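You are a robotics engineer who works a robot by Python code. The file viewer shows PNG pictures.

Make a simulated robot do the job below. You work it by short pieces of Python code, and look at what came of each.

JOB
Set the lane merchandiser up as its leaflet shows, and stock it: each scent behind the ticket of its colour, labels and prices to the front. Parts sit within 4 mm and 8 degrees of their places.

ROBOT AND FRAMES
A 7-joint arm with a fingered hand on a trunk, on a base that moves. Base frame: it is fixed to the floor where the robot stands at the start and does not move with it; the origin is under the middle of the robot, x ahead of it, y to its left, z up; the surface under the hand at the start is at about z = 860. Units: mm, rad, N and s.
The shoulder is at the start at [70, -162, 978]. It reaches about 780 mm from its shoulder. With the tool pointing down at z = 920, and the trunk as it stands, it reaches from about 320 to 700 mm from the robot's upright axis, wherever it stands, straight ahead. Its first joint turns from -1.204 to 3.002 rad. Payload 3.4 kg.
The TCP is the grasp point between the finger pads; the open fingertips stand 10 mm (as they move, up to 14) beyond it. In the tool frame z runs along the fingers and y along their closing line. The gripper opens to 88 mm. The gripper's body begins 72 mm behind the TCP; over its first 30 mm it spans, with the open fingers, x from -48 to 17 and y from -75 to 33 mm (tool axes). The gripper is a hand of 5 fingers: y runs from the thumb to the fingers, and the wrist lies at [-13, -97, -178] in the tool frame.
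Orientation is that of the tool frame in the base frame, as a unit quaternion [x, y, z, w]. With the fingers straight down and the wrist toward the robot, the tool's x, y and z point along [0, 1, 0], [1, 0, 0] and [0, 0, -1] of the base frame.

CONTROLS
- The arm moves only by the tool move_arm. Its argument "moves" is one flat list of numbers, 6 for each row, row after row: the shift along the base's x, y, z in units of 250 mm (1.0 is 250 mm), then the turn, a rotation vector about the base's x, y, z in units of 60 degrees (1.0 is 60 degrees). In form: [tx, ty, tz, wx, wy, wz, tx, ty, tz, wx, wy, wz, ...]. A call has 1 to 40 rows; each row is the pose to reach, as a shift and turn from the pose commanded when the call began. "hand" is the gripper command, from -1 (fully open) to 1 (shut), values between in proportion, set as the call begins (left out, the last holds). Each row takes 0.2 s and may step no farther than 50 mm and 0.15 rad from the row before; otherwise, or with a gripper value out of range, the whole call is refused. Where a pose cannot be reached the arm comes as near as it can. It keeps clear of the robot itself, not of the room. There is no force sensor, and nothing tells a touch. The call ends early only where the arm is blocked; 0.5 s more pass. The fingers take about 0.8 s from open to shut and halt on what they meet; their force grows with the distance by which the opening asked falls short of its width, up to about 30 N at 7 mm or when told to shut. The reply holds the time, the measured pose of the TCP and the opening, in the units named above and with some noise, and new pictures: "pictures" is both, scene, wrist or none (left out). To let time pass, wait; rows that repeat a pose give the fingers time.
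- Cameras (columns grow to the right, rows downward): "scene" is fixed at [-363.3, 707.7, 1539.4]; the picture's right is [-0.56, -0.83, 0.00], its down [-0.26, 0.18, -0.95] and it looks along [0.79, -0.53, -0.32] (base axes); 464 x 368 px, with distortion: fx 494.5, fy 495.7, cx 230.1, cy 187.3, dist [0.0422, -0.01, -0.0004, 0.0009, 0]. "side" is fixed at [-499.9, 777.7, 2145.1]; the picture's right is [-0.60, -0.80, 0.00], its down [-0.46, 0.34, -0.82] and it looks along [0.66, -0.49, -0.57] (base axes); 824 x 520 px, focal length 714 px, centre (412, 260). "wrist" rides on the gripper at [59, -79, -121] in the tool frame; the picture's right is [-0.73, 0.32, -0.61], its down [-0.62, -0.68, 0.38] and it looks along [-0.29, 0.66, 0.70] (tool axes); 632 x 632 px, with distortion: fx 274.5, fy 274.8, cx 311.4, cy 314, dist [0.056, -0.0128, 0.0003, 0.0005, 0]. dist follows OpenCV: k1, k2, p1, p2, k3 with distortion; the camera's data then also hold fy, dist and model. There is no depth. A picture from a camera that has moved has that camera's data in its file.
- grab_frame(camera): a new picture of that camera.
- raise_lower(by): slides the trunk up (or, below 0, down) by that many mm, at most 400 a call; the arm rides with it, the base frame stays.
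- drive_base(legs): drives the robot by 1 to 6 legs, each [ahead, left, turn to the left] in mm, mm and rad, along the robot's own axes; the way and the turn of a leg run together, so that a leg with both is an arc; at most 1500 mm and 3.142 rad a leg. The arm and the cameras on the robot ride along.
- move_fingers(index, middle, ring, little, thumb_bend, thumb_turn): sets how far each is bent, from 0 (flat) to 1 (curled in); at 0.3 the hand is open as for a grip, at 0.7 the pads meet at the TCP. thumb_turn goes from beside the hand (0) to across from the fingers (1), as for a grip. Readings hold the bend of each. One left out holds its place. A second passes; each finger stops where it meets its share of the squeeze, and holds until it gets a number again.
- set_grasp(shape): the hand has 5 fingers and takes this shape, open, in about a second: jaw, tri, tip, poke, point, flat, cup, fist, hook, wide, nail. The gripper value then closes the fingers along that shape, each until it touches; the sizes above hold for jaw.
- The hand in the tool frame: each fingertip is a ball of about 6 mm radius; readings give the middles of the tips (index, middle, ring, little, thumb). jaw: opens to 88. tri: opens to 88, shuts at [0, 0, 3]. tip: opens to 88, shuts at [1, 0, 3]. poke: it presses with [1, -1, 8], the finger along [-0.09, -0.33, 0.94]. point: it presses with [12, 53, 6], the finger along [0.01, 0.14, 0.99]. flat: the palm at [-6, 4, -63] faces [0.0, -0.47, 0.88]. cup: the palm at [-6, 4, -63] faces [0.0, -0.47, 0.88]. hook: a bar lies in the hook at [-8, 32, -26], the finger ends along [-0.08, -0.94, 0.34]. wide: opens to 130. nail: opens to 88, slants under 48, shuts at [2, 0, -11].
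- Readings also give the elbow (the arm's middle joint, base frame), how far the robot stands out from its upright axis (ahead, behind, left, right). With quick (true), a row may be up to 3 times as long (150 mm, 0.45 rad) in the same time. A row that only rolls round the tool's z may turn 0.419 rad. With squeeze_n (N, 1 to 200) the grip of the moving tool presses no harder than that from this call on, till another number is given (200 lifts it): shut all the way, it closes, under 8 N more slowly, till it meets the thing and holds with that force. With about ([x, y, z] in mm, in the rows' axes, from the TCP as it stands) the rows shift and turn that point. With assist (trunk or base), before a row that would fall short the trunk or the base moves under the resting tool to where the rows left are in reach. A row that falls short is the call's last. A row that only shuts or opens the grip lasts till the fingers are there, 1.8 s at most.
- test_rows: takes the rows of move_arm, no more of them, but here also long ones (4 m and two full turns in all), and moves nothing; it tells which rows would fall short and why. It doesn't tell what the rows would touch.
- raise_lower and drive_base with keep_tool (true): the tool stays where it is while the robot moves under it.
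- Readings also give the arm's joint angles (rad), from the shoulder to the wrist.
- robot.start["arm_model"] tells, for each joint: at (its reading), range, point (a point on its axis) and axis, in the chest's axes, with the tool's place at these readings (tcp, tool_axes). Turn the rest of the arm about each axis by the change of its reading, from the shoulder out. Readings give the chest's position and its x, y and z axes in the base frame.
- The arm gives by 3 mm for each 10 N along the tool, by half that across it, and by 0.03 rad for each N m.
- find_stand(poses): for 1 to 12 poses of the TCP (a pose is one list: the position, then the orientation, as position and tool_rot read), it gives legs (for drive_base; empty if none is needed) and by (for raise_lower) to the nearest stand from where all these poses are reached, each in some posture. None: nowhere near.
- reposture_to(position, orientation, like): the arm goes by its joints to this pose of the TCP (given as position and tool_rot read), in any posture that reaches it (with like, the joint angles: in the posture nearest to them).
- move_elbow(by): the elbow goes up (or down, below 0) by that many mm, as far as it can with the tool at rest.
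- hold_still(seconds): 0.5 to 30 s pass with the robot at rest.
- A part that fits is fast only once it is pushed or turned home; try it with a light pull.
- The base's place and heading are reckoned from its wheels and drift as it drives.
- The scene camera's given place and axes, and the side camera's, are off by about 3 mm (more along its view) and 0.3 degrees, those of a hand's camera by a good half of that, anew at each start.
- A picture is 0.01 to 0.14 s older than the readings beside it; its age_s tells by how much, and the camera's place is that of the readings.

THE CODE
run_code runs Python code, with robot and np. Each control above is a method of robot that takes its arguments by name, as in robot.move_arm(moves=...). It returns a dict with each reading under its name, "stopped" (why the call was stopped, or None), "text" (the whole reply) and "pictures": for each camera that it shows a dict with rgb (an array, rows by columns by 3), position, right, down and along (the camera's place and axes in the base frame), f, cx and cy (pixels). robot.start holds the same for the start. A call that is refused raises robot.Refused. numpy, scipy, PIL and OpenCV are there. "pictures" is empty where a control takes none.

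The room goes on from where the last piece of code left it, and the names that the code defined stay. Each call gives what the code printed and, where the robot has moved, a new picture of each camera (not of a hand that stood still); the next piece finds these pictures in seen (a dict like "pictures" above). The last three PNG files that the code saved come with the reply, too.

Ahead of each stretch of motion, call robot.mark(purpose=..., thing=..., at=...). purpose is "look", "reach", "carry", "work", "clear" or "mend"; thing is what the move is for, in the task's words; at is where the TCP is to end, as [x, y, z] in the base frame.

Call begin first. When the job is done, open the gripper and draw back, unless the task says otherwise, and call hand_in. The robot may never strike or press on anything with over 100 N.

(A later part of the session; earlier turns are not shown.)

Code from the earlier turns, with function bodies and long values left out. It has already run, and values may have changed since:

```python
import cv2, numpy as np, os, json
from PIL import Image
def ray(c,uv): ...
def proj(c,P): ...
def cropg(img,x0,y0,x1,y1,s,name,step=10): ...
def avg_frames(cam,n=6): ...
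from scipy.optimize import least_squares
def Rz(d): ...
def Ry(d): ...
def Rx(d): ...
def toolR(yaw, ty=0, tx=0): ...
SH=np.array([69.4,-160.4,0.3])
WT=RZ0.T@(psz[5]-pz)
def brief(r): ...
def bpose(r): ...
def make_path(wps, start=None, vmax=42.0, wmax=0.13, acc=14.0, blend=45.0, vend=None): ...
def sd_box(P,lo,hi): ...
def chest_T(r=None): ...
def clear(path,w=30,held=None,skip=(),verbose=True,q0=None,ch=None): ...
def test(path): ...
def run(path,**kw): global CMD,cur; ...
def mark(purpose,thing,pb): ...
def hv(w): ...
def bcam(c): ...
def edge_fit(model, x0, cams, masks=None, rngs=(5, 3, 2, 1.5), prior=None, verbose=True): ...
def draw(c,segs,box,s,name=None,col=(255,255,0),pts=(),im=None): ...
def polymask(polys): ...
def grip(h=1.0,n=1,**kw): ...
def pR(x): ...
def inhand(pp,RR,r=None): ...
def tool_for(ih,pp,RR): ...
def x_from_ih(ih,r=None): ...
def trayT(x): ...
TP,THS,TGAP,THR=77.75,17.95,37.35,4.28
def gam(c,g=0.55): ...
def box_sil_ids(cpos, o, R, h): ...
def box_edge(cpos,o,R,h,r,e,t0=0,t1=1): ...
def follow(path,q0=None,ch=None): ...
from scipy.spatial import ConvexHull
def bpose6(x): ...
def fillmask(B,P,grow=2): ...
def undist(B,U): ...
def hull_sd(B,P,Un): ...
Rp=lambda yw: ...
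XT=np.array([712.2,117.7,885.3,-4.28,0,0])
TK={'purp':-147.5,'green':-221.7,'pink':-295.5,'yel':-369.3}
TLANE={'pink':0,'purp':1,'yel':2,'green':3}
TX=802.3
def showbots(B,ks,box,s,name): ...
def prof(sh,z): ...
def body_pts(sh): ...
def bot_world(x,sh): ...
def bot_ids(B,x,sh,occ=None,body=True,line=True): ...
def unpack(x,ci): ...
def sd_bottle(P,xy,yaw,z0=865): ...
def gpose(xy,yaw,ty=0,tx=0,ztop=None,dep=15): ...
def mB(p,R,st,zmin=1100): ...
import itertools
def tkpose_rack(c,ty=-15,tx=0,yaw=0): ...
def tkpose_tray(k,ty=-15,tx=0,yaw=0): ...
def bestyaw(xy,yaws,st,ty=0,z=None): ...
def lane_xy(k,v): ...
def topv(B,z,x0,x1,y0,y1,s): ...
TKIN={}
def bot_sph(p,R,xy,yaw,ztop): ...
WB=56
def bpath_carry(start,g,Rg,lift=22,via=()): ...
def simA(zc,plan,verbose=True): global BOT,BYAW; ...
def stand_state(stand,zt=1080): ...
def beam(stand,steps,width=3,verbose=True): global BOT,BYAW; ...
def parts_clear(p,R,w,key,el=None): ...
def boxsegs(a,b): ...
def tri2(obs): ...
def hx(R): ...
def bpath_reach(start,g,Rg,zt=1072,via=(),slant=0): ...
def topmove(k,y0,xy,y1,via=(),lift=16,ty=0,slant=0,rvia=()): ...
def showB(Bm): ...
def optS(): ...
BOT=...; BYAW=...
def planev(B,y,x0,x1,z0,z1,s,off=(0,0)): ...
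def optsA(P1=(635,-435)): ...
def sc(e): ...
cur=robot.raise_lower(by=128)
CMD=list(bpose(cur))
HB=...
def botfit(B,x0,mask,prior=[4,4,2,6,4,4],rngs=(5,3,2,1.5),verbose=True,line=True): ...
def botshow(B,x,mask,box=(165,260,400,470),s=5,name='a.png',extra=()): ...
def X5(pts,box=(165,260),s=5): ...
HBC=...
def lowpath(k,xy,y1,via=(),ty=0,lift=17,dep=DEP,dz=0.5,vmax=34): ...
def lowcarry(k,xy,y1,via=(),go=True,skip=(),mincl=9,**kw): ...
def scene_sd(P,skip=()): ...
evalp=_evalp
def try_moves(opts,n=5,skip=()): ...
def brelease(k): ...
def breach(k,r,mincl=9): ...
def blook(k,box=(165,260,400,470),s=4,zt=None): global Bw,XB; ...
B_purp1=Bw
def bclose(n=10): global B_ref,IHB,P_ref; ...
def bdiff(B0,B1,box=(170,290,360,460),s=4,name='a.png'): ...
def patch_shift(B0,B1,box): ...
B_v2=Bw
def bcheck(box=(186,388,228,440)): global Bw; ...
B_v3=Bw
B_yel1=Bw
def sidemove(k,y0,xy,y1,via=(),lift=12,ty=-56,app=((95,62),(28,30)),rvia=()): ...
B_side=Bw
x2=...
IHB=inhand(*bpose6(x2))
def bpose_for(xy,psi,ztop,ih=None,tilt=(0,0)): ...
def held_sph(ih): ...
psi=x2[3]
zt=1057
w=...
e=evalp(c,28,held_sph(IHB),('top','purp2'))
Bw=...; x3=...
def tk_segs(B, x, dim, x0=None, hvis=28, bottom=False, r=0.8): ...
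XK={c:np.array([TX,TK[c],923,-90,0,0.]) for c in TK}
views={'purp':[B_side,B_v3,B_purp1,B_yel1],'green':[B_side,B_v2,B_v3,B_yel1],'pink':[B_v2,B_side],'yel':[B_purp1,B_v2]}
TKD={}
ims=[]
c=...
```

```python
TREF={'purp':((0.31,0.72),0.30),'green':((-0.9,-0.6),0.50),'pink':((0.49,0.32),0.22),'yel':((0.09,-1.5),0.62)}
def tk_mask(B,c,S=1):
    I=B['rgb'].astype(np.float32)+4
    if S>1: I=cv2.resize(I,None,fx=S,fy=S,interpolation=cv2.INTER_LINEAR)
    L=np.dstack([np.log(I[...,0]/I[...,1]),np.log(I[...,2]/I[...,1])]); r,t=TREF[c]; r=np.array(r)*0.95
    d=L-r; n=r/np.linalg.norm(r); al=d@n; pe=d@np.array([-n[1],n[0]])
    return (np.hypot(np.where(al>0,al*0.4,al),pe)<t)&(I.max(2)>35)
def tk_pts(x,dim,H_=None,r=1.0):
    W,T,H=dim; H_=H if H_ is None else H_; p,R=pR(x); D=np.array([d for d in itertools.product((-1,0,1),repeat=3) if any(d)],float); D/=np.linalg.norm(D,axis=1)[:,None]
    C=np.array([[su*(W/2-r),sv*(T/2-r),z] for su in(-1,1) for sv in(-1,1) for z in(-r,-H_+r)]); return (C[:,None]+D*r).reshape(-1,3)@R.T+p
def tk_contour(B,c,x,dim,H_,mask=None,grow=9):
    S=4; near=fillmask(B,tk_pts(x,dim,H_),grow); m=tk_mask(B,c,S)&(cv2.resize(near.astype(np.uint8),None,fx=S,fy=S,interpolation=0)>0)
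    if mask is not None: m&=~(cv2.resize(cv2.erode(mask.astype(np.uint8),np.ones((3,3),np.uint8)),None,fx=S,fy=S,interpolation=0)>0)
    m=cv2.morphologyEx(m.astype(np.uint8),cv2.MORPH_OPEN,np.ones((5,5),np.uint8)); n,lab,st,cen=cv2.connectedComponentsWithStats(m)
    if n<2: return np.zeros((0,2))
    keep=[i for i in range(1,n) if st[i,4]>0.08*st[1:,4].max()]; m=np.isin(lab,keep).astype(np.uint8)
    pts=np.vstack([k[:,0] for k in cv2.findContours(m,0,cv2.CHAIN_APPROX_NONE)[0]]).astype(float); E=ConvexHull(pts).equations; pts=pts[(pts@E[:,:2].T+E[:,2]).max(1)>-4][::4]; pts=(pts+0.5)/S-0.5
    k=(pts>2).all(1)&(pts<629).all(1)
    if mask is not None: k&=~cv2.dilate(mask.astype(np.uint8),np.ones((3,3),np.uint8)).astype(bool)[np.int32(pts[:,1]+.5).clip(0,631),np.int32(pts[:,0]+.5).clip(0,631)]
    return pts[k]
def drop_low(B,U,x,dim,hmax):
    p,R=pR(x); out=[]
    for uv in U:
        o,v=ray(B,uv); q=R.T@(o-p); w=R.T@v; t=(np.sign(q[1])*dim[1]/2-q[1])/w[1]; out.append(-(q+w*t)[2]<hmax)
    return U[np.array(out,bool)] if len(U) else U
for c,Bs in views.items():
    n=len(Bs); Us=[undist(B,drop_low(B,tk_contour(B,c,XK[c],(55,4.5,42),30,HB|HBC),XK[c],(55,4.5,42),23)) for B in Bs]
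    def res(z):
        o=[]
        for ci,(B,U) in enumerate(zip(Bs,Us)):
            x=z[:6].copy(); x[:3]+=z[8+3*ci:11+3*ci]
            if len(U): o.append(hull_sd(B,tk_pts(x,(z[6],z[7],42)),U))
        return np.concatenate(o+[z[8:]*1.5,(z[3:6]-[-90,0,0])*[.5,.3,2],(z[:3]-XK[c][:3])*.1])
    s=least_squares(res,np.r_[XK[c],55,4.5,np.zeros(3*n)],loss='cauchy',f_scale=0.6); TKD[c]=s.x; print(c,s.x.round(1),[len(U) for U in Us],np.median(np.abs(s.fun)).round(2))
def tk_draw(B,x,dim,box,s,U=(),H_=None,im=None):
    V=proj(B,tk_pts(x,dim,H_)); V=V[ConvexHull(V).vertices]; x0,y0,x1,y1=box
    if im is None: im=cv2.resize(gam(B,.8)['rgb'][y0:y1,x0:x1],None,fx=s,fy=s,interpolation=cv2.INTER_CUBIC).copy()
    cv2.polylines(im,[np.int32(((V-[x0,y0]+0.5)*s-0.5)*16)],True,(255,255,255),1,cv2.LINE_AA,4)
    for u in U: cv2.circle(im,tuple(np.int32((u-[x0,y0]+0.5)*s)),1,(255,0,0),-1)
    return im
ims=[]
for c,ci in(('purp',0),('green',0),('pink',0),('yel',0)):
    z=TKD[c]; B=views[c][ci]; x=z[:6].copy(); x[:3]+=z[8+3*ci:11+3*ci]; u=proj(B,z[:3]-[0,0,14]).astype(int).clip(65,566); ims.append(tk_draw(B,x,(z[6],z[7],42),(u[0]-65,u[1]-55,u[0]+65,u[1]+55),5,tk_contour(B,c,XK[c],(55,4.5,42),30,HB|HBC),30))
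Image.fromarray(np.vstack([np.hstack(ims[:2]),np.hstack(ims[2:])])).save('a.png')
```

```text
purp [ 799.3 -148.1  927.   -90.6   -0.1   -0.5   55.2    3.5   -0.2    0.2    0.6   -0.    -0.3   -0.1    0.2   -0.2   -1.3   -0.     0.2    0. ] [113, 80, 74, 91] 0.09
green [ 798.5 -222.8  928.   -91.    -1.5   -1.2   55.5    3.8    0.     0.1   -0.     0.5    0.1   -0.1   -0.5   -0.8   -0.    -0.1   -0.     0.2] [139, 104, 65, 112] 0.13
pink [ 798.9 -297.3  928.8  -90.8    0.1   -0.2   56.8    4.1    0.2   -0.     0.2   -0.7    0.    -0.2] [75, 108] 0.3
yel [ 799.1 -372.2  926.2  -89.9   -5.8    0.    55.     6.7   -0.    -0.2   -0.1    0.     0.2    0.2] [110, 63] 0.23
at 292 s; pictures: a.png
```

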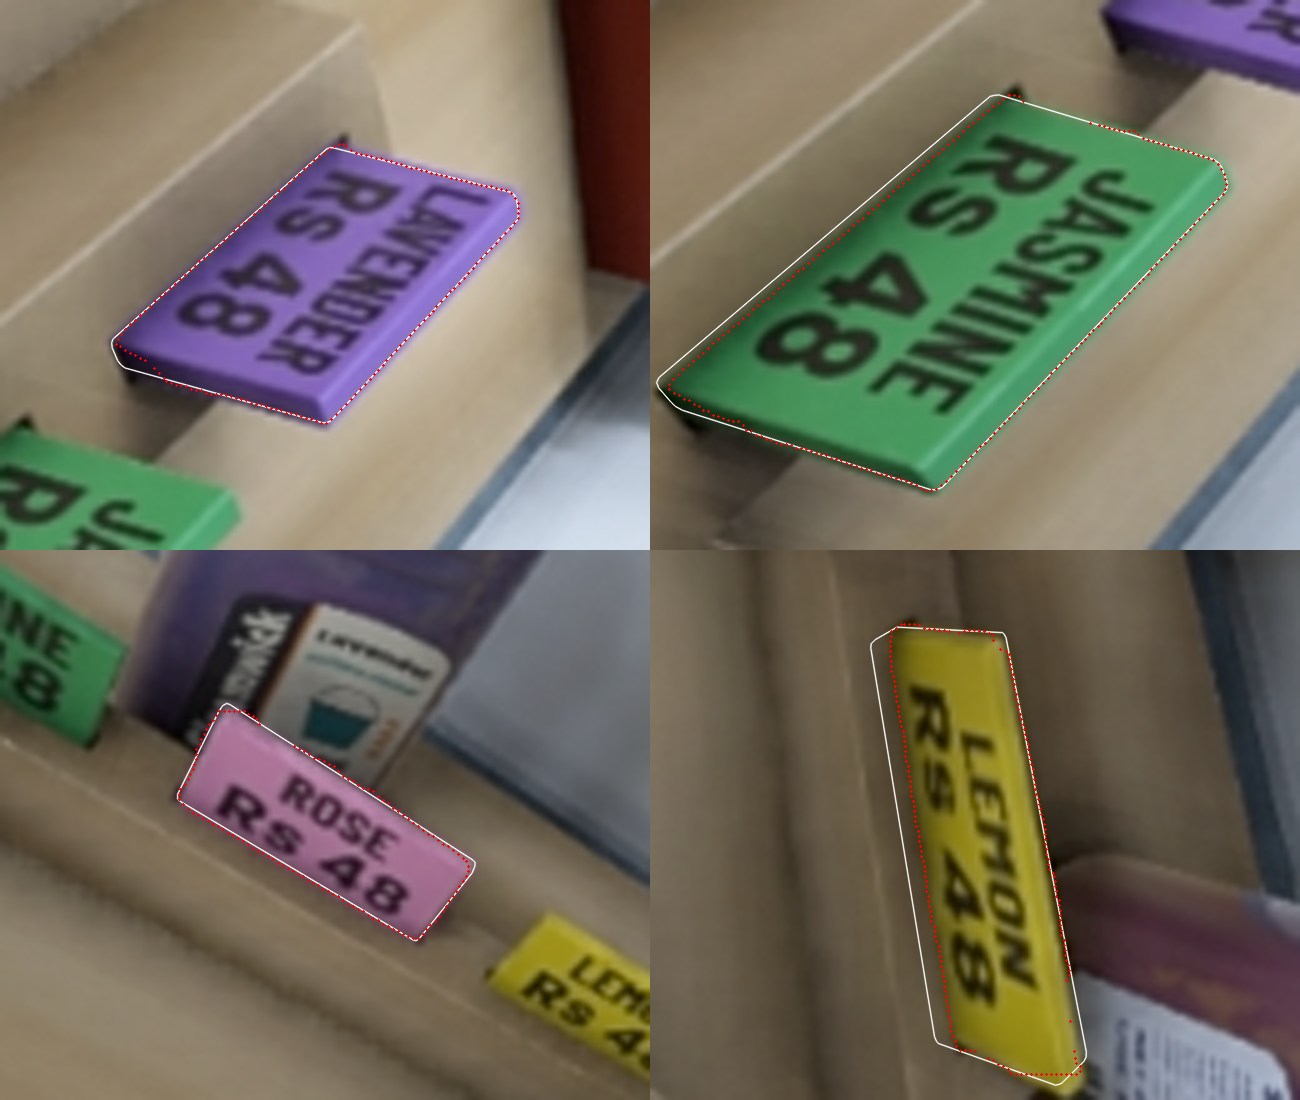

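```python
TX=799.0; TK={'purp':-148.1,'green':-222.8,'pink':-297.3,'yel':-371.8}; TZ=927.5; TDIM=[55.5,4.0,42.]; TD=11.5; WK=20
XK={c:np.array([TX,TK[c],TZ,-90.4,0,0.]) for c in TK}
_scene_sd4=scene_sd
def scene_sd(P,skip=()):
    d=_scene_sd4(P,skip)
    if 'bar' in d: d['bar']=sd_box(P,[787,-411,860],[812,-108,898])
    for c,y in TK.items():
        if 't'+c in d and c not in TKIN: d['t'+c]=sd_box(P,[TX-2.5,y-28,880],[TX+2.5,y+28,928])
    return d
def tk_sph(ih):
    S=np.array([[u,0,z,3] for u in(-25,-12,0,12,25) for z in(-3,-20,-TDIM[2]+3)],float); return np.c_[S[:,:3]@ih[1].T+ih[0],S[:,3]]
def tk_goal(k,ztop,du=0,dv=0): return trayT(np.r_[XT[:4],0,0])[0]((k-1.5)*TP+du,-99.1+dv,ztop),Rz(XT[3])
def tk_grasp(c,ty=-15,tx=0,yaw=0,sh=0): return gpose((XK[c][0]+0.5,XK[c][1]+sh),yaw-0.4,ty,tx,ztop=XK[c][2],dep=TD)
def tk_reach(st,c,ty=-15,first=False,**kw):
    g,Rg=tk_grasp(c,ty,**kw); p=st[0]
    if first: w=[(p+[-6,0,45],st[1],22),(np.array([735,-150,1075.]),toolR(45,-30),45),(g+[-6,0,75],toolR(8,ty),35)]
    else:
        w=[(p+[0,0,32],st[1],15),(np.array([min(max(p[0],680),775),-25,975.]),toolR(62,ty),45),(np.array([780,-110 if g[1]<-200 else -95,975.]),toolR(22,ty),60),(g+[-3,12,48],toolR(2,ty),25)]
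    return make_path(w+[(g+[0,0,18],Rg,8),(g,Rg)],start=st,acc=12,vend=(22,10))
def tk_carry(st,ih,c,ty=-15,zend=52,lifted=False):
    k=TLANE[c]; s,Rs=tool_for(ih,*tk_goal(k,zend)); p=st[0]; Rp=lambda yw: tool_for(ih,[0,0,0],Rz(yw-90))[1]
    P0=[] if lifted else [(p+[0,0,dz],st[1]) for dz in(3,10)]
    w=([] if lifted else [(np.r_[p[:2],950],st[1],10)])
    if p[1]<-200: w+=[(np.array([788,p[1]+45,972.]),Rp(4),35)]
    w+=[(np.array([780,-105,975.]),Rp(22),60),(np.array([min(max(s[0],680),790),-22,975.]),Rp(64),40),(s+[0,-2,22],Rs,14),(s,Rs)]
    return P0+make_path(w,start=P0[-1] if P0 else st,acc=11,vend=(20,10))
def sim_tickets(zc,order=('purp','green','pink','yel'),ty=-15,verbose=True):
    o,Rch=chest_T(); q=np.array(cur['joint angles']); st=tuple(CMD); ch=(o+[0,0,zc-o[2]],Rch); TKIN0=dict(TKIN)
    try:
        for i,c in enumerate(order):
            r=tk_reach(st,c,ty,first=i==0); e1=evalp(r[2:],WK,None,('top','t'+c,'bar'),q,ch)
            if e1 is None: print(c,'reach fails'); break
            g,Rg=r[-1]; pp,RR=pR(XK[c]); ih=(Rg.T@(pp-g),Rg.T@RR); cc=tk_carry((g,Rg),ih,c,ty,zend=42.2+14+3); e2=evalp(cc[3:],5,tk_sph(ih),('top','t'+c,'rail','bar'),e1['qe'],ch)
            if e2 is None: print(c,'carry fails'); break
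            st=tool_for(ih,*tk_goal(TLANE[c],42.2)); e3=evalp([st],WK,None,('top','t'+c),e2['qe'],ch); TKIN[c]=1
            if e3 is None: print(c,'seat fails'); break
            q=e3['qe']
            print('  ',c,*['| cl %d %s m %.2f dq %.2f n %d'%(e['cl'],e['k'],e['m'],e['dq'],e['n']) for e in(e1,e2,e3)],e1['qe'],q)
    finally: TKIN.clear(); TKIN.update(TKIN0)
for zc in(1380,1340,1300): print(zc); sim_tickets(zc)
```

```text
1380
   purp | cl 18 purp2 m 0.20 dq 0.25 n 19 | cl 11 div1 m 0.34 dq 0.12 n 17 | cl 10 rail m 0.38 dq 0.06 n 1 [ 1.1   0.47 -1.83  1.19  0.49 -1.01  1.41] [ 1.25  0.4  -2.18  1.51  0.38 -0.29  0.68]
green carry fails
1340
   purp | cl 18 purp2 m 0.10 dq 0.46 n 19 | cl 11 div1 m 0.28 dq 0.10 n 17 | cl 10 rail m 0.37 dq 0.05 n 1 [ 1.22  0.53 -1.89  1.34  0.56 -1.08  1.43] [ 1.36  0.43 -2.19  1.64  0.47 -0.34  0.65]
green carry fails
1300
   purp | cl 18 purp2 m 0.03 dq 0.70 n 19 | cl 11 div1 m 0.25 dq 0.10 n 17 | cl 10 rail m 0.35 dq 0.05 n 1 [ 1.35  0.56 -1.97  1.46  0.64 -1.12  1.45] [ 1.48  0.46 -2.21  1.75  0.56 -0.38  0.64]
   green | cl 15 tpurp m 0.33 dq 0.12 n 16 | cl -6 ledge m 0.26 dq 0.66 n 17 | cl 10 rail m 0.72 dq 0.06 n 1 [ 1.36  0.75 -1.98  1.52  0.6  -1.02  1.39] [ 1.28  0.32 -1.84  0.9   2.06 -0.52 -1.14]
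pink reach fails
at 292 s; pictures: none, as the robot has not moved
```

```python
def tk_reach(st,c,ty=-15,first=False,**kw):
    g,Rg=tk_grasp(c,ty,**kw); p=st[0]
    if first: w=[]
    else:
        w=[(p+[0,0,26],st[1],12)]
        if p[0]>790: w+=[(np.array([800,-18,952.]),toolR(62,-22),35),(np.array([790,-95,965.]),toolR(15,ty),50)]
        elif p[0]>700: w+=[(np.array([755,-22,962.]),toolR(55,ty),35),(np.array([790,-95,965.]),toolR(15,ty),50)]
        else: w+=[(np.array([p[0]+25,-12,975.]),toolR(70,ty),35),(np.array([775,-85,975.]),toolR(22,ty),60)]
        w+=[(g+[-1,14,42],toolR(0,ty),22)]
    return make_path(w+[(g+[0,0,18],Rg,8),(g,Rg)],start=st,acc=12,vend=(22,10))
def tk_carry(st,ih,c,ty=-15,zend=52,lifted=False):
    k=TLANE[c]; s,Rs=tool_for(ih,*tk_goal(k,zend)); p=st[0]; Rp=lambda yw: tool_for(ih,[0,0,0],Rz(yw-90))[1]
    P0=[] if lifted else [(p+[0,0,dz],st[1]) for dz in(3,10)]
    w=[(np.r_[p[:2],968 if p[1]<-200 else 950],st[1],14)] if not lifted or p[1]<-200 else []
    if k==3: w+=[(np.array([792,-100,970.]),Rp(12),50),(np.array([800,-22,952.]),Rp(60),35),(s+[-3,-2,12],Rs,8)]
    elif k==2: w+=[(np.array([792,-100,970.]),Rp(12),50),(np.array([758,-24,965.]),Rp(58),35),(s+[0,-2,16],Rs,10)]
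    else: w+=[(np.array([782,-90,974.]),Rp(18),60),(np.array([s[0]+35,-14,976.]),Rp(68),40),(s+[0,-2,20],Rs,12)]
    return P0+make_path(w+[(s,Rs)],start=P0[-1] if P0 else st,acc=11,vend=(16,10))
def first_leg(ty=-15,h=110):
    g,Rg=tk_grasp('purp',ty); p=CMD[0]
    return make_path([(p+[-6,0,45],CMD[1],22),(np.array([730,-150,1075.]),toolR(42,-28),45),(g+[0,0,h],Rg)],acc=12)
TYS={'purp':-15,'green':-22,'pink':-15,'yel':-15}
def sim_tickets(zc,order=('purp','green','pink','yel')):
    o,Rch=chest_T(); dz=zc-o[2]; r0=first_leg(TYS['purp'],40-dz); e=evalp(r0[2:],WB,None,('top',)); print('   leg',e); q=e['qe']; st=(r0[-1][0]+[0,0,dz],r0[-1][1]); ch=(o+[0,0,dz],Rch); TKIN0=dict(TKIN)
    try:
        for i,c in enumerate(order):
            ty=TYS[c]; r=tk_reach(st,c,ty,first=i==0); e1=evalp(r[2:],WK,None,('top','t'+c,'bar'),q,ch)
            if e1 is None: print(c,'reach fails'); break
            g,Rg=r[-1]; pp,RR=pR(XK[c]); ih=(Rg.T@(pp-g),Rg.T@RR); cc=tk_carry((g,Rg),ih,c,ty,zend=42.2+14+3); e2=evalp(cc[3:],5,tk_sph(ih),('top','t'+c,'rail','bar'),e1['qe'],ch)
            if e2 is None: print(c,'carry fails'); break
            st=tool_for(ih,*tk_goal(TLANE[c],42.2)); e3=evalp([st],WK,None,('top','t'+c,'rail'),e2['qe'],ch); TKIN[c]=1
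            if e3 is None: print(c,'seat fails'); break
            q=e3['qe']
            print('  ',c,*['| cl %d %s m %.2f dq %.2f n %d'%(e['cl'],e['k'],e['m'],e['dq'],e['n']) for e in(e1,e2,e3)],e1['qe'],q)
    finally: TKIN.clear(); TKIN.update(TKIN0)
for zc in(1340,1315,1290): print(zc); sim_tickets(zc)
```

```text
1340
   leg {'cl': 20, 'k': 'ledge', 'm': np.float64(0.2), 'dq': np.float64(0.26), 'q2': np.float64(1.21), 'n': 17, 'qe': array([ 1.27,  0.59, -1.83,  1.46,  0.59, -1.17,  1.37])}
   purp | cl 32 purp2 m 0.29 dq 0.08 n 3 | cl 11 div1 m 0.27 dq 0.10 n 16 | cl 10 div1 m 0.41 dq 0.05 n 1 [ 1.19  0.53 -1.85  1.34  0.54 -1.09  1.4 ] [ 1.34  0.45 -2.15  1.64  0.52 -0.36  0.57]
green carry fails
1315
   leg {'cl': 10, 'k': 'ledge', 'm': np.float64(0.2), 'dq': np.float64(0.26), 'q2': np.float64(1.21), 'n': 17, 'qe': array([ 1.33,  0.61, -1.84,  1.52,  0.63, -1.21,  1.36])}
   purp | cl 32 purp2 m 0.25 dq 0.07 n 3 | cl 11 div1 m 0.23 dq 0.09 n 16 | cl 10 div1 m 0.42 dq 0.05 n 1 [ 1.26  0.56 -1.87  1.42  0.58 -1.13  1.4 ] [ 1.4   0.47 -2.15  1.71  0.59 -0.39  0.54]
green carry fails
1290
   leg {'cl': -4, 'k': 'ledge', 'm': np.float64(0.17), 'dq': np.float64(0.26), 'q2': np.float64(1.21), 'n': 17, 'qe': array([ 1.39,  0.63, -1.84,  1.57,  0.68, -1.24,  1.35])}
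   purp | cl 31 purp2 m 0.22 dq 0.05 n 3 | cl 11 div1 m 0.20 dq 0.09 n 16 | cl 10 div1 m 0.43 dq 0.06 n 1 [ 1.32  0.59 -1.88  1.48  0.62 -1.17  1.4 ] [ 1.45  0.5  -2.13  1.78  0.66 -0.43  0.5 ]
green carry fails
at 292 s; pictures: none, as the robot has not moved
```

```python
o,Rch=chest_T(); zc=1320; ch=(o+[0,0,zc-o[2]],Rch); c='green'; g,Rg=tk_grasp(c,-22); pp,RR=pR(XK[c]); ih=(Rg.T@(pp-g),Rg.T@RR); cc=tk_carry((g,Rg),ih,c,-22,zend=59)
F=follow(cc,np.array([1.3,.72,-1.95,1.45,.56,-1.1,1.38]),ch)
for (p,R),f in zip(cc,F): print(p.round(),round(np.degrees(np.arctan2(R[1,1],R[0,1]))),None if f[0] is None else f[0].round(2),round(np.linalg.norm(p+R@WT-ch[0]-ch[1]@SH)))
```

```text
[ 800. -222.  922.] 0 [ 1.29  0.67 -1.96  1.44  0.55 -1.12  1.36] 467
[ 800. -222.  929.] 0 [ 1.31  0.68 -1.96  1.46  0.56 -1.13  1.35] 463
[ 800. -222.  934.] 0 [ 1.32  0.69 -1.96  1.48  0.57 -1.14  1.35] 460
[ 800. -222.  950.] 0 [ 1.36  0.71 -1.96  1.52  0.59 -1.16  1.33] 453
[ 799. -209.  968.] 1 [ 1.4   0.71 -1.96  1.57  0.61 -1.2   1.31] 445
[ 797. -173.  969.] 5 [ 1.4   0.64 -1.96  1.57  0.61 -1.21  1.31] 445
[ 794. -134.  969.] 9 [ 1.4   0.56 -1.96  1.56  0.62 -1.21  1.3 ] 447
[793. -99. 968.] 15 [ 1.4   0.5  -1.97  1.54  0.6  -1.17  1.26] 449
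[794. -83. 966.] 23 [ 1.41  0.48 -1.99  1.54  0.58 -1.09  1.19] 450
[795. -71. 963.] 30 [ 1.41  0.48 -2.    1.54  0.56 -0.99  1.12] 450
[796. -60. 961.] 37 [ 1.42  0.48 -2.02  1.53  0.55 -0.89  1.04] 452
[797. -48. 958.] 44 [ 1.42  0.48 -2.04  1.51  0.56 -0.78  0.96] 456
[798. -37. 955.] 51 [ 1.43  0.46 -2.07  1.47  0.57 -0.67  0.87] 461
[800. -26. 953.] 58 [ 1.45  0.44 -2.11  1.43  0.61 -0.55  0.77] 468
[803. -16. 951.] 65 [ 1.48  0.41 -2.17  1.37  0.69 -0.4   0.66] 478
[808.  -8. 950.] 72 [ 1.53  0.35 -2.3   1.3   0.81 -0.23  0.55] 489
[812.  -0. 949.] 78 [ 1.58  0.26 -2.47  1.23  0.93 -0.04  0.5 ] 500
[815.   5. 948.] 82 None 508
[816.   7. 948.] 85 None 513
[819.  10. 941.] 86 None 520
[820.  11. 936.] 86 None 523
at 292 s; pictures: none, as the robot has not moved
```

```python
def q_at(g,Rg,zc):
    o,Rch=chest_T(); r0=first_leg(-15,50); q=follow(r0)[-1][0]; st=r0[-1]
    for z in np.linspace(o[2],zc,8): q=follow([st],q,(o+[0,0,z-o[2]],Rch))[-1][0]
    ch=(o+[0,0,zc-o[2]],Rch); return follow(make_path([(g,Rg)],start=st),q,ch)[-1][0],ch
for zc in(1300,1275,1250):
    for ty in(-8,-15,-22):
        c='green'; g,Rg=tk_grasp(c,ty); q,ch=q_at(g,Rg,zc); pp,RR=pR(XK[c]); ih=(Rg.T@(pp-g),Rg.T@RR); e0=evalp([(g,Rg)],WK,None,('top','tgreen','bar'),q,ch)
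        s,Rs=tool_for(ih,*tk_goal(3,59)); Rp=lambda yw: tool_for(ih,[0,0,0],Rz(yw-90))[1]; out=[]
        for (x2,y2,z2,yw2) in((800,-22,952,60),(775,-30,962,70),(760,-25,965,84),(790,-12,945,75)):
            cc=make_path([(np.r_[g[:2],968],Rg,14),(np.array([788,-100,970.]),Rp(15),50),(np.array([x2,y2,z2]),Rp(yw2),35),(s+[-3,-2,10],Rs,8),(s,Rs)],start=(g,Rg),acc=11,vend=(16,10))
            e=evalp(cc[2:],5,tk_sph(ih),('top','tgreen','rail','bar'),q,ch); out.append('--' if e is None else '| cl %d %s m %.2f dq %.2f q5 %.1f'%(e['cl'],e['k'],e['m'],e['dq'],e['qe'][4]))
        print(zc,ty,'pick',e0['cl'],e0['k'],e0['m'],*out)
```

```text
1300 -8 pick 28 tpink 0.48 | cl -11 ledge m 0.39 dq 0.43 q5 2.0 | cl -11 ledge m 0.39 dq 0.42 q5 2.1 | cl -12 ledge m 0.39 dq 0.37 q5 2.1 | cl -9 ledge m 0.39 dq 0.42 q5 2.0
1300 -15 pick 33 purp2 0.37 | cl 2 ledge m 0.27 dq 0.52 q5 2.0 | cl 1 ledge m 0.21 dq 0.78 q5 2.1 | cl 2 ledge m 0.06 dq 0.53 q5 2.0 | cl 2 ledge m 0.27 dq 0.63 q5 2.0
1300 -22 pick 22 purp2 0.26 -- -- -- --
1275 -8 pick 28 tpink 0.44 | cl -10 ledge m 0.35 dq 0.38 q5 2.0 | cl -10 ledge m 0.35 dq 0.38 q5 2.0 | cl -11 ledge m 0.35 dq 0.31 q5 2.0 | cl -8 ledge m 0.35 dq 0.36 q5 2.0
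1275 -15 pick 32 yel1 0.33 | cl 2 ledge m 0.25 dq 0.44 q5 1.9 | cl 2 ledge m 0.25 dq 0.52 q5 2.0 | cl 2 ledge m 0.25 dq 0.47 q5 2.0 | cl 2 ledge m 0.25 dq 0.49 q5 2.0
1275 -22 pick 22 purp2 0.23 -- -- -- --
1250 -8 pick 28 tpink 0.41 | cl -8 ledge m 0.32 dq 0.35 q5 1.9 | cl -9 ledge m 0.32 dq 0.35 q5 2.0 | cl -9 ledge m 0.32 dq 0.27 q5 2.0 | cl -7 ledge m 0.32 dq 0.32 q5 2.0
1250 -15 pick 30 yel1 0.3 | cl 3 ledge m 0.22 dq 0.38 q5 1.9 | cl 3 ledge m 0.22 dq 0.44 q5 1.9 | cl 3 ledge m 0.22 dq 0.38 q5 2.0 | cl 3 ledge m 0.22 dq 0.41 q5 1.9
1250 -22 pick 22 purp2 0.2 | cl 7 tpurp m 0.13 dq 0.54 q5 1.9 -- -- --
at 292 s; pictures: none, as the robot has not moved
```

```python
for zc in(1320,1295,1270):
    for ty in(-20,-24):
        c='green'; g,Rg=tk_grasp(c,ty); q,ch=q_at(g,Rg,zc); pp,RR=pR(XK[c]); ih=(Rg.T@(pp-g),Rg.T@RR)
        s,Rs=tool_for(ih,*tk_goal(3,59)); out=[]
        for t2 in(-12,-6,0):
          for x2,x3,yw2 in((745,770,60),(765,785,55),(735,760,75),(770,775,45)):
            cc=make_path([(np.r_[g[:2],968],Rg,14),(np.array([785,-110,970.]),toolR(12,(ty+t2)/2),50),(np.array([x2,-32,962.]),toolR(yw2,t2),35),(np.array([x3,-2,952.]),toolR(84,t2-3),25),(s+[-5,-1,9],Rs,8),(s,Rs)],start=(g,Rg),acc=11,vend=(16,10))
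            e=evalp(cc[2:],5,tk_sph(ih),('top','tgreen','rail','bar'),q,ch)
            if e: out.append((min((e['cl']-1)/12,(e['m']-0.05)/0.25,(0.62-e['dq'])/0.25),t2,x2,'cl %d %s m %.2f dq %.2f n %d'%(e['cl'],e['k'],e['m'],e['dq'],e['n']),e['qe']))
        out.sort(key=lambda x:-x[0]); print(zc,ty)
        for x in out[:3]: print('    %.2f'%x[0],*x[1:])
```

```text
1320 -20
    0.08 -6 765 cl 2 div3 m 0.24 dq 0.50 n 18 [ 1.28  0.35 -1.87  1.    1.88 -0.41 -1.  ]
    0.08 -6 770 cl 2 div3 m 0.24 dq 0.47 n 18 [ 1.28  0.35 -1.87  1.    1.87 -0.41 -1.  ]
    0.00 -6 745 cl 1 div3 m 0.24 dq 0.53 n 18 [ 1.3   0.35 -1.9   1.    1.92 -0.39 -1.01]
1320 -24
    0.08 -6 765 cl 2 div3 m 0.19 dq 0.48 n 18 [ 1.33  0.36 -1.99  1.08  1.77 -0.28 -0.85]
    -0.08 -6 770 cl 0 div3 m 0.19 dq 0.49 n 18 [ 1.33  0.36 -1.99  1.08  1.77 -0.28 -0.85]
    -0.12 -6 745 cl 0 div3 m 0.19 dq 0.65 n 18 [ 1.35  0.35 -2.03  1.08  1.82 -0.26 -0.87]
1295 -20
    0.08 -6 765 cl 2 div3 m 0.21 dq 0.41 n 18 [ 1.34  0.39 -1.88  1.08  1.81 -0.43 -0.9 ]
    0.08 -6 770 cl 2 div3 m 0.21 dq 0.39 n 18 [ 1.34  0.38 -1.88  1.08  1.81 -0.42 -0.9 ]
    0.00 -12 765 cl 1 div3 m 0.21 dq 0.55 n 17 [ 1.38  0.37 -1.97  1.08  1.92 -0.38 -0.93]
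1295 -24
    0.08 -6 765 cl 2 div3 m 0.16 dq 0.42 n 18 [ 1.4   0.39 -2.    1.16  1.69 -0.3  -0.73]
    -0.08 -12 770 cl 0 div3 m 0.15 dq 0.55 n 18 [ 1.44  0.37 -2.1   1.16  1.8  -0.25 -0.77]
    -0.08 -6 745 cl 0 div3 m 0.16 dq 0.50 n 18 [ 1.42  0.38 -2.04  1.16  1.74 -0.28 -0.74]
1270 -20
    0.08 -6 765 cl 2 div3 m 0.18 dq 0.36 n 18 [ 1.4   0.41 -1.87  1.15  1.77 -0.46 -0.82]
    0.08 -6 770 cl 2 div3 m 0.18 dq 0.34 n 18 [ 1.4   0.41 -1.88  1.15  1.77 -0.46 -0.82]
    0.00 -12 765 cl 1 div3 m 0.18 dq 0.42 n 17 [ 1.44  0.4  -1.97  1.15  1.86 -0.41 -0.85]
1270 -24
    0.17 -12 765 cl 3 div3 m 0.13 dq 0.48 n 18 [ 1.5   0.39 -2.1   1.22  1.75 -0.28 -0.68]
    0.08 -6 765 cl 2 div3 m 0.13 dq 0.37 n 18 [ 1.44  0.42 -1.99  1.22  1.63 -0.34 -0.65]
    -0.08 -12 770 cl 0 div3 m 0.13 dq 0.42 n 18 [ 1.51  0.39 -2.11  1.22  1.75 -0.27 -0.68]
at 292 s; pictures: none, as the robot has not moved
```

```python
for zc in(1320,1300,1280):
    for ty in(-18,-22):
        c='green'; g,Rg=tk_grasp(c,ty); q,ch=q_at(g,Rg,zc); pp,RR=pR(XK[c]); ih=(Rg.T@(pp-g),Rg.T@RR)
        s,Rs=tool_for(ih,*tk_goal(3,59)); out=[]
        for t2 in(-10,-5):
          for x2,x3,yw2 in((765,785,55),(770,775,45),(755,765,50)):
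           for y3,z3 in((-22,946),(-28,938)):
            cc=make_path([(np.r_[g[:2],968],Rg,14),(np.array([785,-110,970.]),toolR(12,(ty+t2)/2),50),(np.array([x2,-45,960.]),toolR(yw2,t2),35),(np.array([x3,y3,z3]),toolR(82,t2-3),25),(s+[-3,-24,3],Rs,14),(s,Rs)],start=(g,Rg),acc=11,vend=(16,10))
            e=evalp(cc[2:],5,tk_sph(ih),('top','tgreen','bar'),q,ch)
            if e: out.append((min((e['cl']+1)/12,(e['m']-0.05)/0.25,(0.62-e['dq'])/0.25),t2,x2,y3,'cl %d %s m %.2f dq %.2f n %d'%(e['cl'],e['k'],e['m'],e['dq'],e['n']),e['qe'],cc))
        out.sort(key=lambda x:-x[0]); print(zc,ty)
        for x in out[:2]: print('    %.2f'%x[0],*x[1:-1])
        clear(out[0][-1][2:],5,tk_sph(ih),('top','tgreen','bar'),q0=q,ch=ch)
```

```text
1320 -18
    0.42 -5 765 -22 cl 4 rail m 0.27 dq 0.47 n 18 [ 1.27  0.34 -1.83  0.96  1.92 -0.46 -1.06]
    0.42 -5 765 -28 cl 4 rail m 0.27 dq 0.48 n 18 [ 1.27  0.34 -1.83  0.96  1.93 -0.46 -1.06]
rows 18 clear: held-rail 4@17, hand-ledge 6@12, held-tpurp 7@2, arm-ledge 10@13, held-div3 11@17, held-div4 11@17
  min margin 0.27, max dq 0.47 q end [ 1.27  0.34 -1.83  0.96  1.92 -0.46 -1.06] elbow [ 593. -239. 1223.]
1320 -22
    0.42 -5 765 -22 cl 4 rail m 0.21 dq 0.50 n 18 [ 1.31  0.36 -1.92  1.04  1.83 -0.34 -0.93]
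    0.42 -5 770 -22 cl 4 rail m 0.21 dq 0.45 n 18 [ 1.31  0.36 -1.93  1.04  1.83 -0.34 -0.93]
rows 18 clear: held-rail 4@17, hand-ledge 6@12, held-tpurp 7@2, held-div3 11@17, held-div4 11@17, hand-div3 12@17
  min margin 0.21, max dq 0.50 q end [ 1.31  0.36 -1.92  1.04  1.83 -0.34 -0.93] elbow [ 595. -244. 1232.]
1300 -18
    0.42 -5 765 -22 cl 4 rail m 0.24 dq 0.41 n 18 [ 1.31  0.37 -1.83  1.03  1.87 -0.48 -0.97]
    0.42 -5 765 -28 cl 4 rail m 0.24 dq 0.43 n 18 [ 1.32  0.37 -1.84  1.03  1.88 -0.47 -0.97]
rows 18 clear: held-rail 4@17, hand-ledge 6@12, held-tpurp 7@2, arm-ledge 11@13, held-div3 11@17, held-div4 11@17
  min margin 0.24, max dq 0.41 q end [ 1.31  0.37 -1.83  1.03  1.87 -0.48 -0.97] elbow [ 596. -247. 1217.]
1300 -22
    0.42 -5 765 -22 cl 4 rail m 0.19 dq 0.43 n 18 [ 1.35  0.38 -1.93  1.11  1.77 -0.36 -0.84]
    0.42 -5 765 -28 cl 4 rail m 0.19 dq 0.44 n 18 [ 1.36  0.38 -1.94  1.11  1.78 -0.36 -0.85]
rows 18 clear: held-rail 4@17, hand-ledge 6@12, held-tpurp 7@2, held-div3 11@17, held-div4 11@17, hand-div3 12@17
  min margin 0.19, max dq 0.43 q end [ 1.35  0.38 -1.93  1.11  1.77 -0.36 -0.84] elbow [ 598. -251. 1226.]
1280 -18
    0.42 -10 765 -22 cl 4 rail m 0.22 dq 0.46 n 17 [ 1.39  0.39 -1.91  1.09  1.91 -0.46 -0.93]
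    0.42 -10 765 -28 cl 4 rail m 0.22 dq 0.48 n 17 [ 1.39  0.38 -1.91  1.09  1.92 -0.46 -0.93]
rows 17 clear: held-rail 4@16, held-tpurp 8@2, arm-ledge 11@15, held-div3 11@16, held-div4 11@16, hand-ledge 11@13
  min margin 0.22, max dq 0.46 q end [ 1.39  0.39 -1.91  1.09  1.91 -0.46 -0.93] elbow [ 600. -251. 1217.]
1280 -22
    0.42 -10 765 -22 cl 4 rail m 0.17 dq 0.48 n 18 [ 1.44  0.39 -2.02  1.16  1.82 -0.34 -0.8 ]
    0.42 -10 765 -28 cl 4 rail m 0.17 dq 0.50 n 18 [ 1.44  0.39 -2.03  1.16  1.83 -0.33 -0.81]
rows 18 clear: held-rail 4@17, held-tpurp 7@2, held-div3 11@17, held-div4 11@17, hand-div3 12@14, hand-ledge 16@13
  min margin 0.17, max dq 0.48 q end [ 1.44  0.39 -2.02  1.16  1.82 -0.34 -0.8 ] elbow [ 602. -253. 1229.]
at 292 s; pictures: none, as the robot has not moved
```

```python
g,Rg=tk_grasp('purp',-15); p=CMD[0]
r0=make_path([(p+[-4,0,46],CMD[1],22),(np.array([730,-135,1076.]),toolR(14,-17))],acc=13)
e=evalp(r0[2:],WB,None,('top',),follow(r0[:2])[-1][0]); print(e); clear(r0,WB,None,('top',))
o,Rch=chest_T(); ch=(o+[0,0,-90],Rch); st=(r0[-1][0]+[0,0,-90],r0[-1][1])
r1=make_path([(g+[-3,0,45],Rg,22),(g+[0,0,20],Rg)],start=st,acc=12); e1=evalp([st]+r1,WB,None,('top',),e['qe'],ch); print(e1)
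if e['cl']>9 and e['m']>0.15 and e1['cl']>4 and test(r0):
    brelease('purp2'); mark('reach','Lavender ticket',g); run(r0)
    cur=robot.raise_lower(by=-90); CMD=list(bpose(cur)); brief(cur)
    r1=make_path([(g+[-3,0,47],Rg,22),(g+[0,0,24],Rg)],acc=12); run(r1,hand=hv(WK)); print(cur['fingertips'])
```

```text
{'cl': 19, 'k': 'ledge', 'm': np.float64(0.07), 'dq': np.float64(0.14), 'q2': np.float64(1.2), 'n': 14, 'qe': array([ 1.41,  0.77, -1.83,  1.97,  0.58, -1.35,  1.29])}
rows 16 clear: hand-purp2 7@0, hand-yel1 14@0, hand-ledge 19@15, hand-leaf 38@15, hand-green1 82@0, hand-batten 115@15
  min margin 0.07, max dq 0.14 q end [ 1.41  0.77 -1.83  1.97  0.58 -1.35  1.29] elbow [ 567. -362. 1332.]
{'cl': 18, 'k': 'purp2', 'm': np.float64(0.07), 'dq': np.float64(0.14), 'q2': np.float64(0.76), 'n': 7, 'qe': array([ 1.37,  0.61, -1.89,  1.53,  0.66, -1.2 ,  1.39])}
at 292 s; pictures: none, as the robot has not moved
```

```python
r0=make_path([(p+[-4,0,46],CMD[1],22),(np.array([732,-125,1076.]),toolR(38,-16))],acc=13)
e=evalp(r0[2:],WB,None,('top',),follow(r0[:2])[-1][0]); print(e); clear(r0,WB,None,('top',))
st=(r0[-1][0]+[0,0,-90],r0[-1][1]); wp=[(g+[-6,2,50],toolR(4,-15),22),(g+[0,0,24],Rg)]
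r1=make_path(wp,start=st,acc=12); e1=evalp([st]+r1,WB,None,('top',),e['qe'],ch); print(e1)
if e['cl']>9 and e['m']>0.15 and e1['cl']>4 and e1['m']>0.15 and test(r0):
    brelease('purp2'); mark('reach','Lavender ticket',g); run(r0)
    cur=robot.raise_lower(by=-90); CMD=list(bpose(cur)); brief(cur)
    r1=make_path(wp,acc=12); run(r1,hand=hv(WK)); print(cur['fingertips'])
```

```text
{'cl': 14, 'k': 'ledge', 'm': np.float64(0.2), 'dq': np.float64(0.16), 'q2': np.float64(1.21), 'n': 12, 'qe': array([ 1.53,  0.84, -1.99,  1.98,  0.59, -0.94,  1.  ])}
rows 14 clear: hand-purp2 7@0, hand-yel1 14@0, hand-ledge 14@13, hand-leaf 34@13, hand-green1 82@0, hand-batten 121@13
  min margin 0.20, max dq 0.16 q end [ 1.53  0.84 -1.99  1.98  0.59 -0.94  1.  ] elbow [ 557. -383. 1357.]
{'cl': 24, 'k': 'purp2', 'm': np.float64(0.22), 'dq': np.float64(0.08), 'q2': np.float64(0.84), 'n': 10, 'qe': array([ 1.4 ,  0.61, -1.92,  1.54,  0.68, -1.19,  1.4 ])}
  test: every row is in reach
t 293.8 stop None b [ 642.9 -148.1 1029.9] err [ 1.1 -1.3 -0.3] [ 0.33 -0.03  0.26] w 56.1 q [ 1.2   1.15 -2.13  2.17 -0.72 -0.55  0.72] el [ 475. -457. 1312.] ch 1378.7
  tips [[8.3, 33.1, 3.8], [-6.4, 33.6, 3.0], [-21.4, -5.6, -47.8], [-31.1, -7.3, -52.9], [-0.9, -35.4, 2.1]] [0.44, 0.45, 0.96, 0.97, 0.45, 0.99]
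t 296.9 stop None b [ 733.2 -124.7 1076.4] err [1.2 0.3 0.4] [0.13 0.11 0.11] w 56.0 q [ 1.5   0.85 -1.95  1.98  0.6  -0.96  0.97] el [ 553. -385. 1355.] ch 1378.7
t 298.6 stop None p [742.2  18.2 987.4] b [ 731.8 -125.   987.4] w 56.0 q [ 1.51  0.86 -1.95  1.99  0.6  -0.96  0.97] el_b [ 555. -385. 1264.] chest [ 212.  -27. 1287.]
t 300.9 stop None b [ 800.7 -146.1  941.8] err [ 1.1  1.2 -1.1] [-0.13 -0.32 -0.18] w 20.5 q [ 1.34  0.61 -1.84  1.53  0.64 -1.23  1.37] el [ 580. -318. 1223.] ch 1290.7
[[6.1, 16.3, 3.6], [-8.2, 16.0, 3.5], [-21.1, -6.5, -46.5], [-30.0, -6.7, -52.1], [0.5, -16.9, 3.3]]
at 301 s; pictures: scene, wrist, side
```

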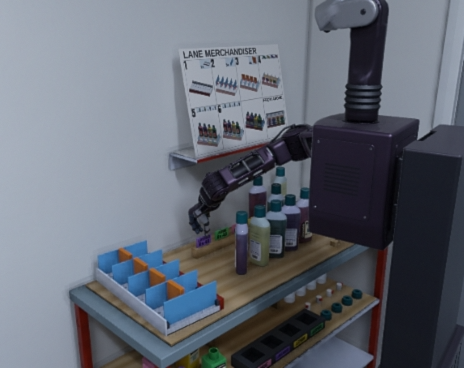

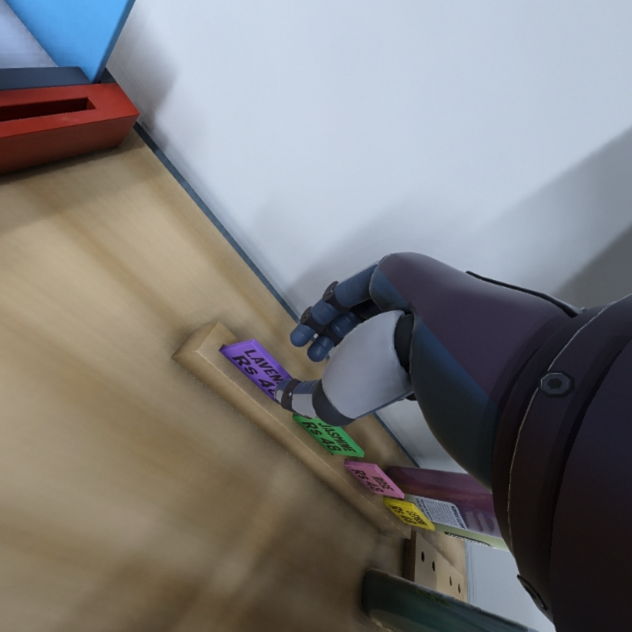

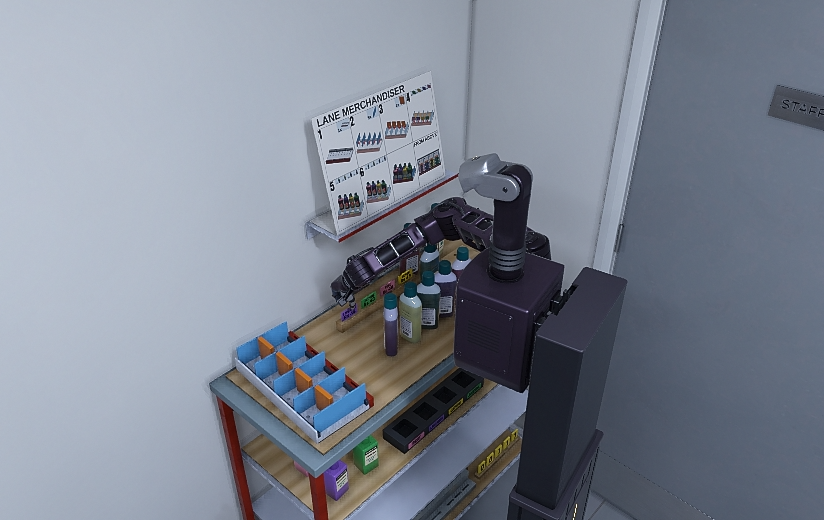

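```python
Bw=bcam(avg_frames('wrist',5)); B_t0=Bw
Image.fromarray(np.hstack([cropg(gam(Bw,.8)['rgb'],205,280,365,440,6,None)])).save('b.png')
def tk_fit(B,c,x0,mask,prior=(3,3,3,3,4,3),hvis=None,dim=None,verbose=True,grow=9):
    dim=TDIM if dim is None else dim; x0=np.array(x0,float)
    U=tk_contour(B,c,x0,dim,dim[2] if hvis is None else 30,mask,grow)
    if hvis is not None: U=drop_low(B,U,x0,dim,hvis)
    Un=undist(B,U); res=lambda x: np.r_[hull_sd(B,tk_pts(x,dim),Un)*0.6,(x-x0)/np.array(prior)*0.5]
    s=least_squares(res,x0,loss='cauchy',f_scale=2.); s=least_squares(res,s.x,loss='cauchy',f_scale=0.4)
    if verbose: print('tk',s.x.round(2),'sd',(np.sqrt(np.diag(np.linalg.pinv(s.jac.T@s.jac)))*0.3).round(2),'n',len(U),'med',np.median(np.abs(s.fun)).round(2))
    return s.x,U
HK=polymask([[(632,290),(580,312),(520,278),(440,256),(396,249),(372,260),(335,277),(305,303),(288,335),(292,348),(305,349),(308,360),(322,364),(320,377),(298,378),(280,377),(272,392),(279,408),(305,421),(340,428),(360,421),(415,400),(430,450),(490,500),(510,580),(535,632),(632,632)]])
ims=None
for c in TK:
    x,U=tk_fit(Bw,c,XK[c],HK,prior=(3,3,1,1,1,.5),hvis=24); ims=tk_draw(Bw,x,TDIM,(205,320,445,540),5,U,29,ims)
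Image.fromarray(ims).save('a.png')
```

```text
tk [ 798.63 -147.89  927.46  -90.5     0.08    0.04] sd [0.4  0.34 0.58 0.34 0.46 0.27] n 69 med 0.05
tk [ 798.33 -222.55  927.42  -90.27    0.45    0.02] sd [0.37 0.92 0.52 0.4  0.53 0.29] n 53 med 0.07
tk [ 794.12 -285.12  951.21  -89.21    0.03    0.16] sd [0.87 2.37 1.19 0.27 0.4  0.35] n 88 med 0.1
tk [ 797.76 -371.93  925.09  -90.37   -0.32    0.2 ] sd [0.44 1.73 0.69 0.2  0.53 0.37] n 70 med 0.14
at 301 s; pictures: b.png, a.png
```

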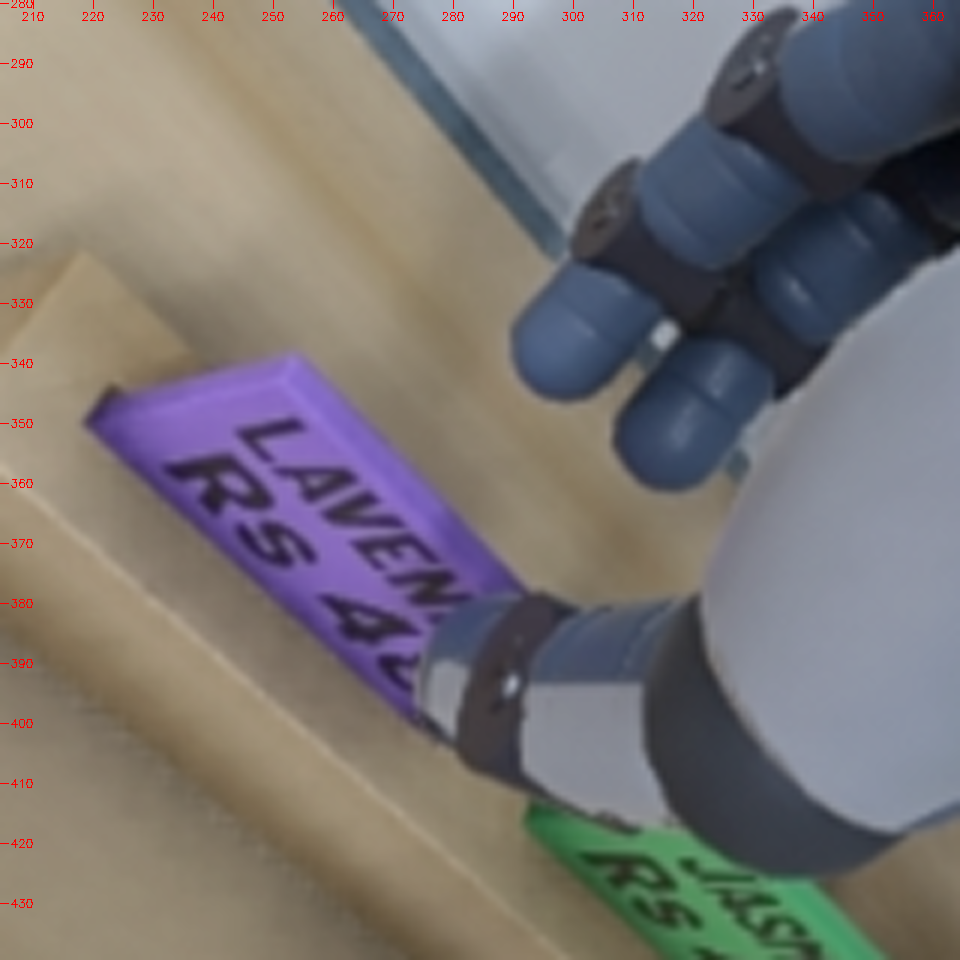

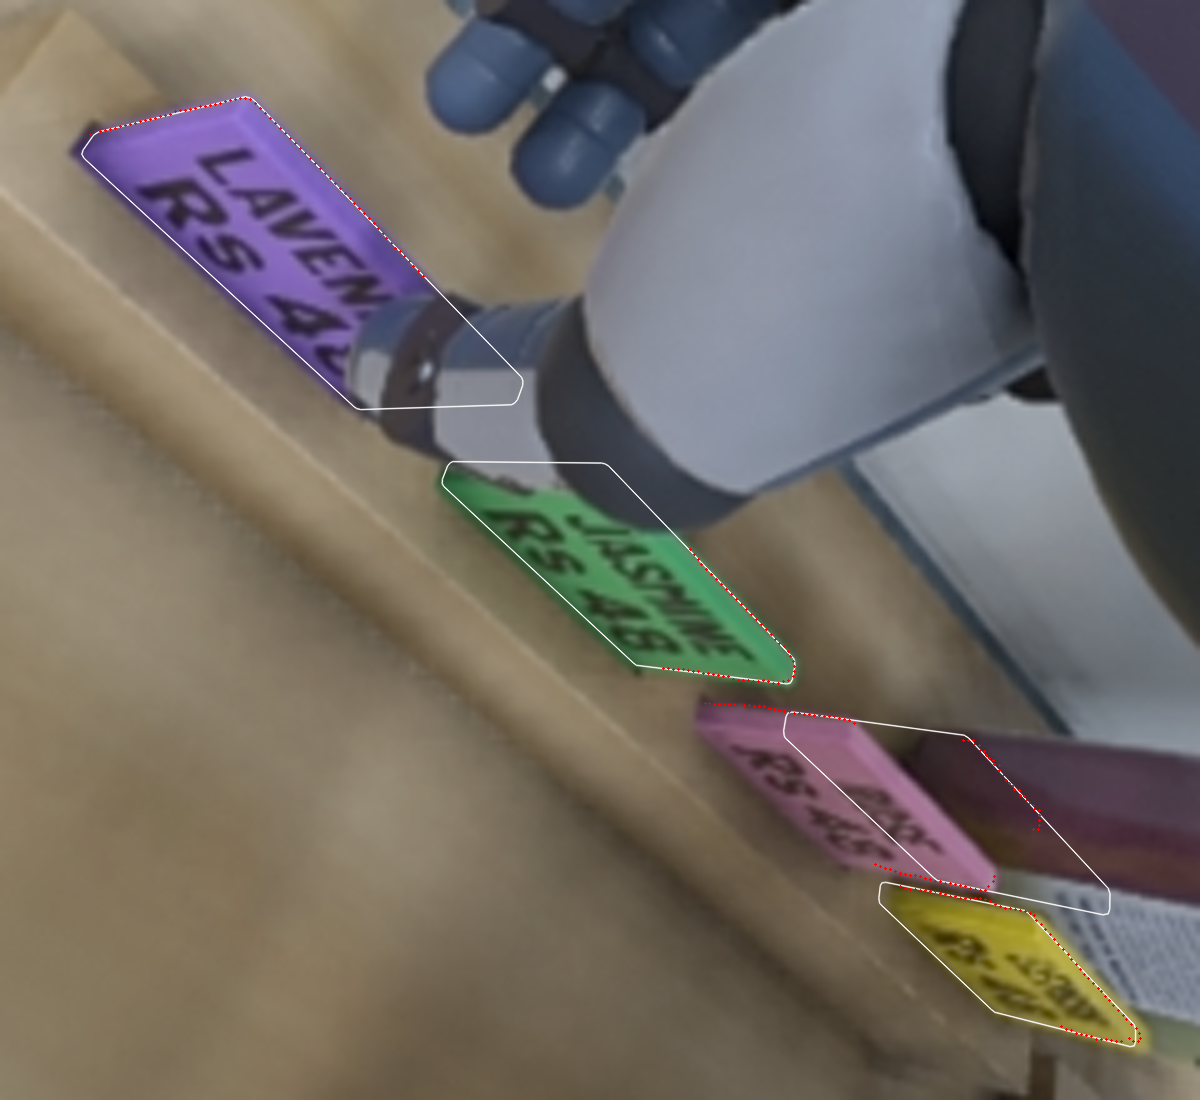

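```python
XK['purp']=np.array([798.7,-147.9,927.5,-90.5,0,0])
g,Rg=tk_grasp('purp',-15); g=g+[-0.9,-0.5,0.5]
mark('reach','Lavender ticket',g); run(make_path([(g,Rg)],acc=9))
Bw=bcam(avg_frames('wrist',4)); x,U=tk_fit(Bw,'purp',XK['purp'],HK,prior=(3,3,1,1,1,.5),hvis=24); p,R=bpose(cur); d=R.T@(x[:3]-[0,0,TD]-p)-[0,0,3]; print('in tool',d.round(1))
if np.abs(d).max()<2.5:
    grip(1.0,squeeze_n=8); B_ref=bcam(avg_frames('wrist',4)); P_ref=bpose(cur)
    x2,U=tk_fit(B_ref,'purp',x,HK,prior=(2,2,.5,3,4,1),hvis=24); Image.fromarray(np.hstack([tk_draw(Bw,x,TDIM,(225,285,365,435),5,(),29),tk_draw(B_ref,x2,TDIM,(225,285,365,435),5,U,29)])).save('a.png')
```

```text
t 302.9 stop None b [ 798.  -148.   918.6] err [-0.3 -0.4 -0.8] [-0.13 -0.32 -0.18] w 20.5 q [ 1.29  0.6  -1.84  1.49  0.6  -1.19  1.39] el [ 577. -311. 1207.] ch 1290.7
tk [ 798.44 -147.16  927.43  -90.44    0.34    0.08] sd [0.53 0.41 0.57 0.45 0.51 0.28] n 42 med 0.05
in tool [ 1.5  0.4 -0.6]
t 304.2 stop None b [ 798.6 -147.9  919. ] err [ 0.3 -0.3 -0.4] [-0.13 -0.32 -0.18] w 0.0 q [ 1.3   0.59 -1.84  1.49  0.6  -1.19  1.39] el [ 577. -311. 1207.] ch 1290.7
  tips [[6.8, 5.4, 3.7], [-6.6, 5.0, 4.1], [-21.2, -5.4, -46.6], [-30.9, -6.3, -52.8], [0.6, -6.8, 3.2]] [0.69, 0.7, 0.95, 0.96, 0.7, 1.0]
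tk [ 795.41 -146.98  927.38  -94.      2.76    0.34] sd [0.48 0.3  0.3  1.15 1.11 0.68] n 45 med 0.06
at 304 s; pictures: scene, wrist, side, a.png
```

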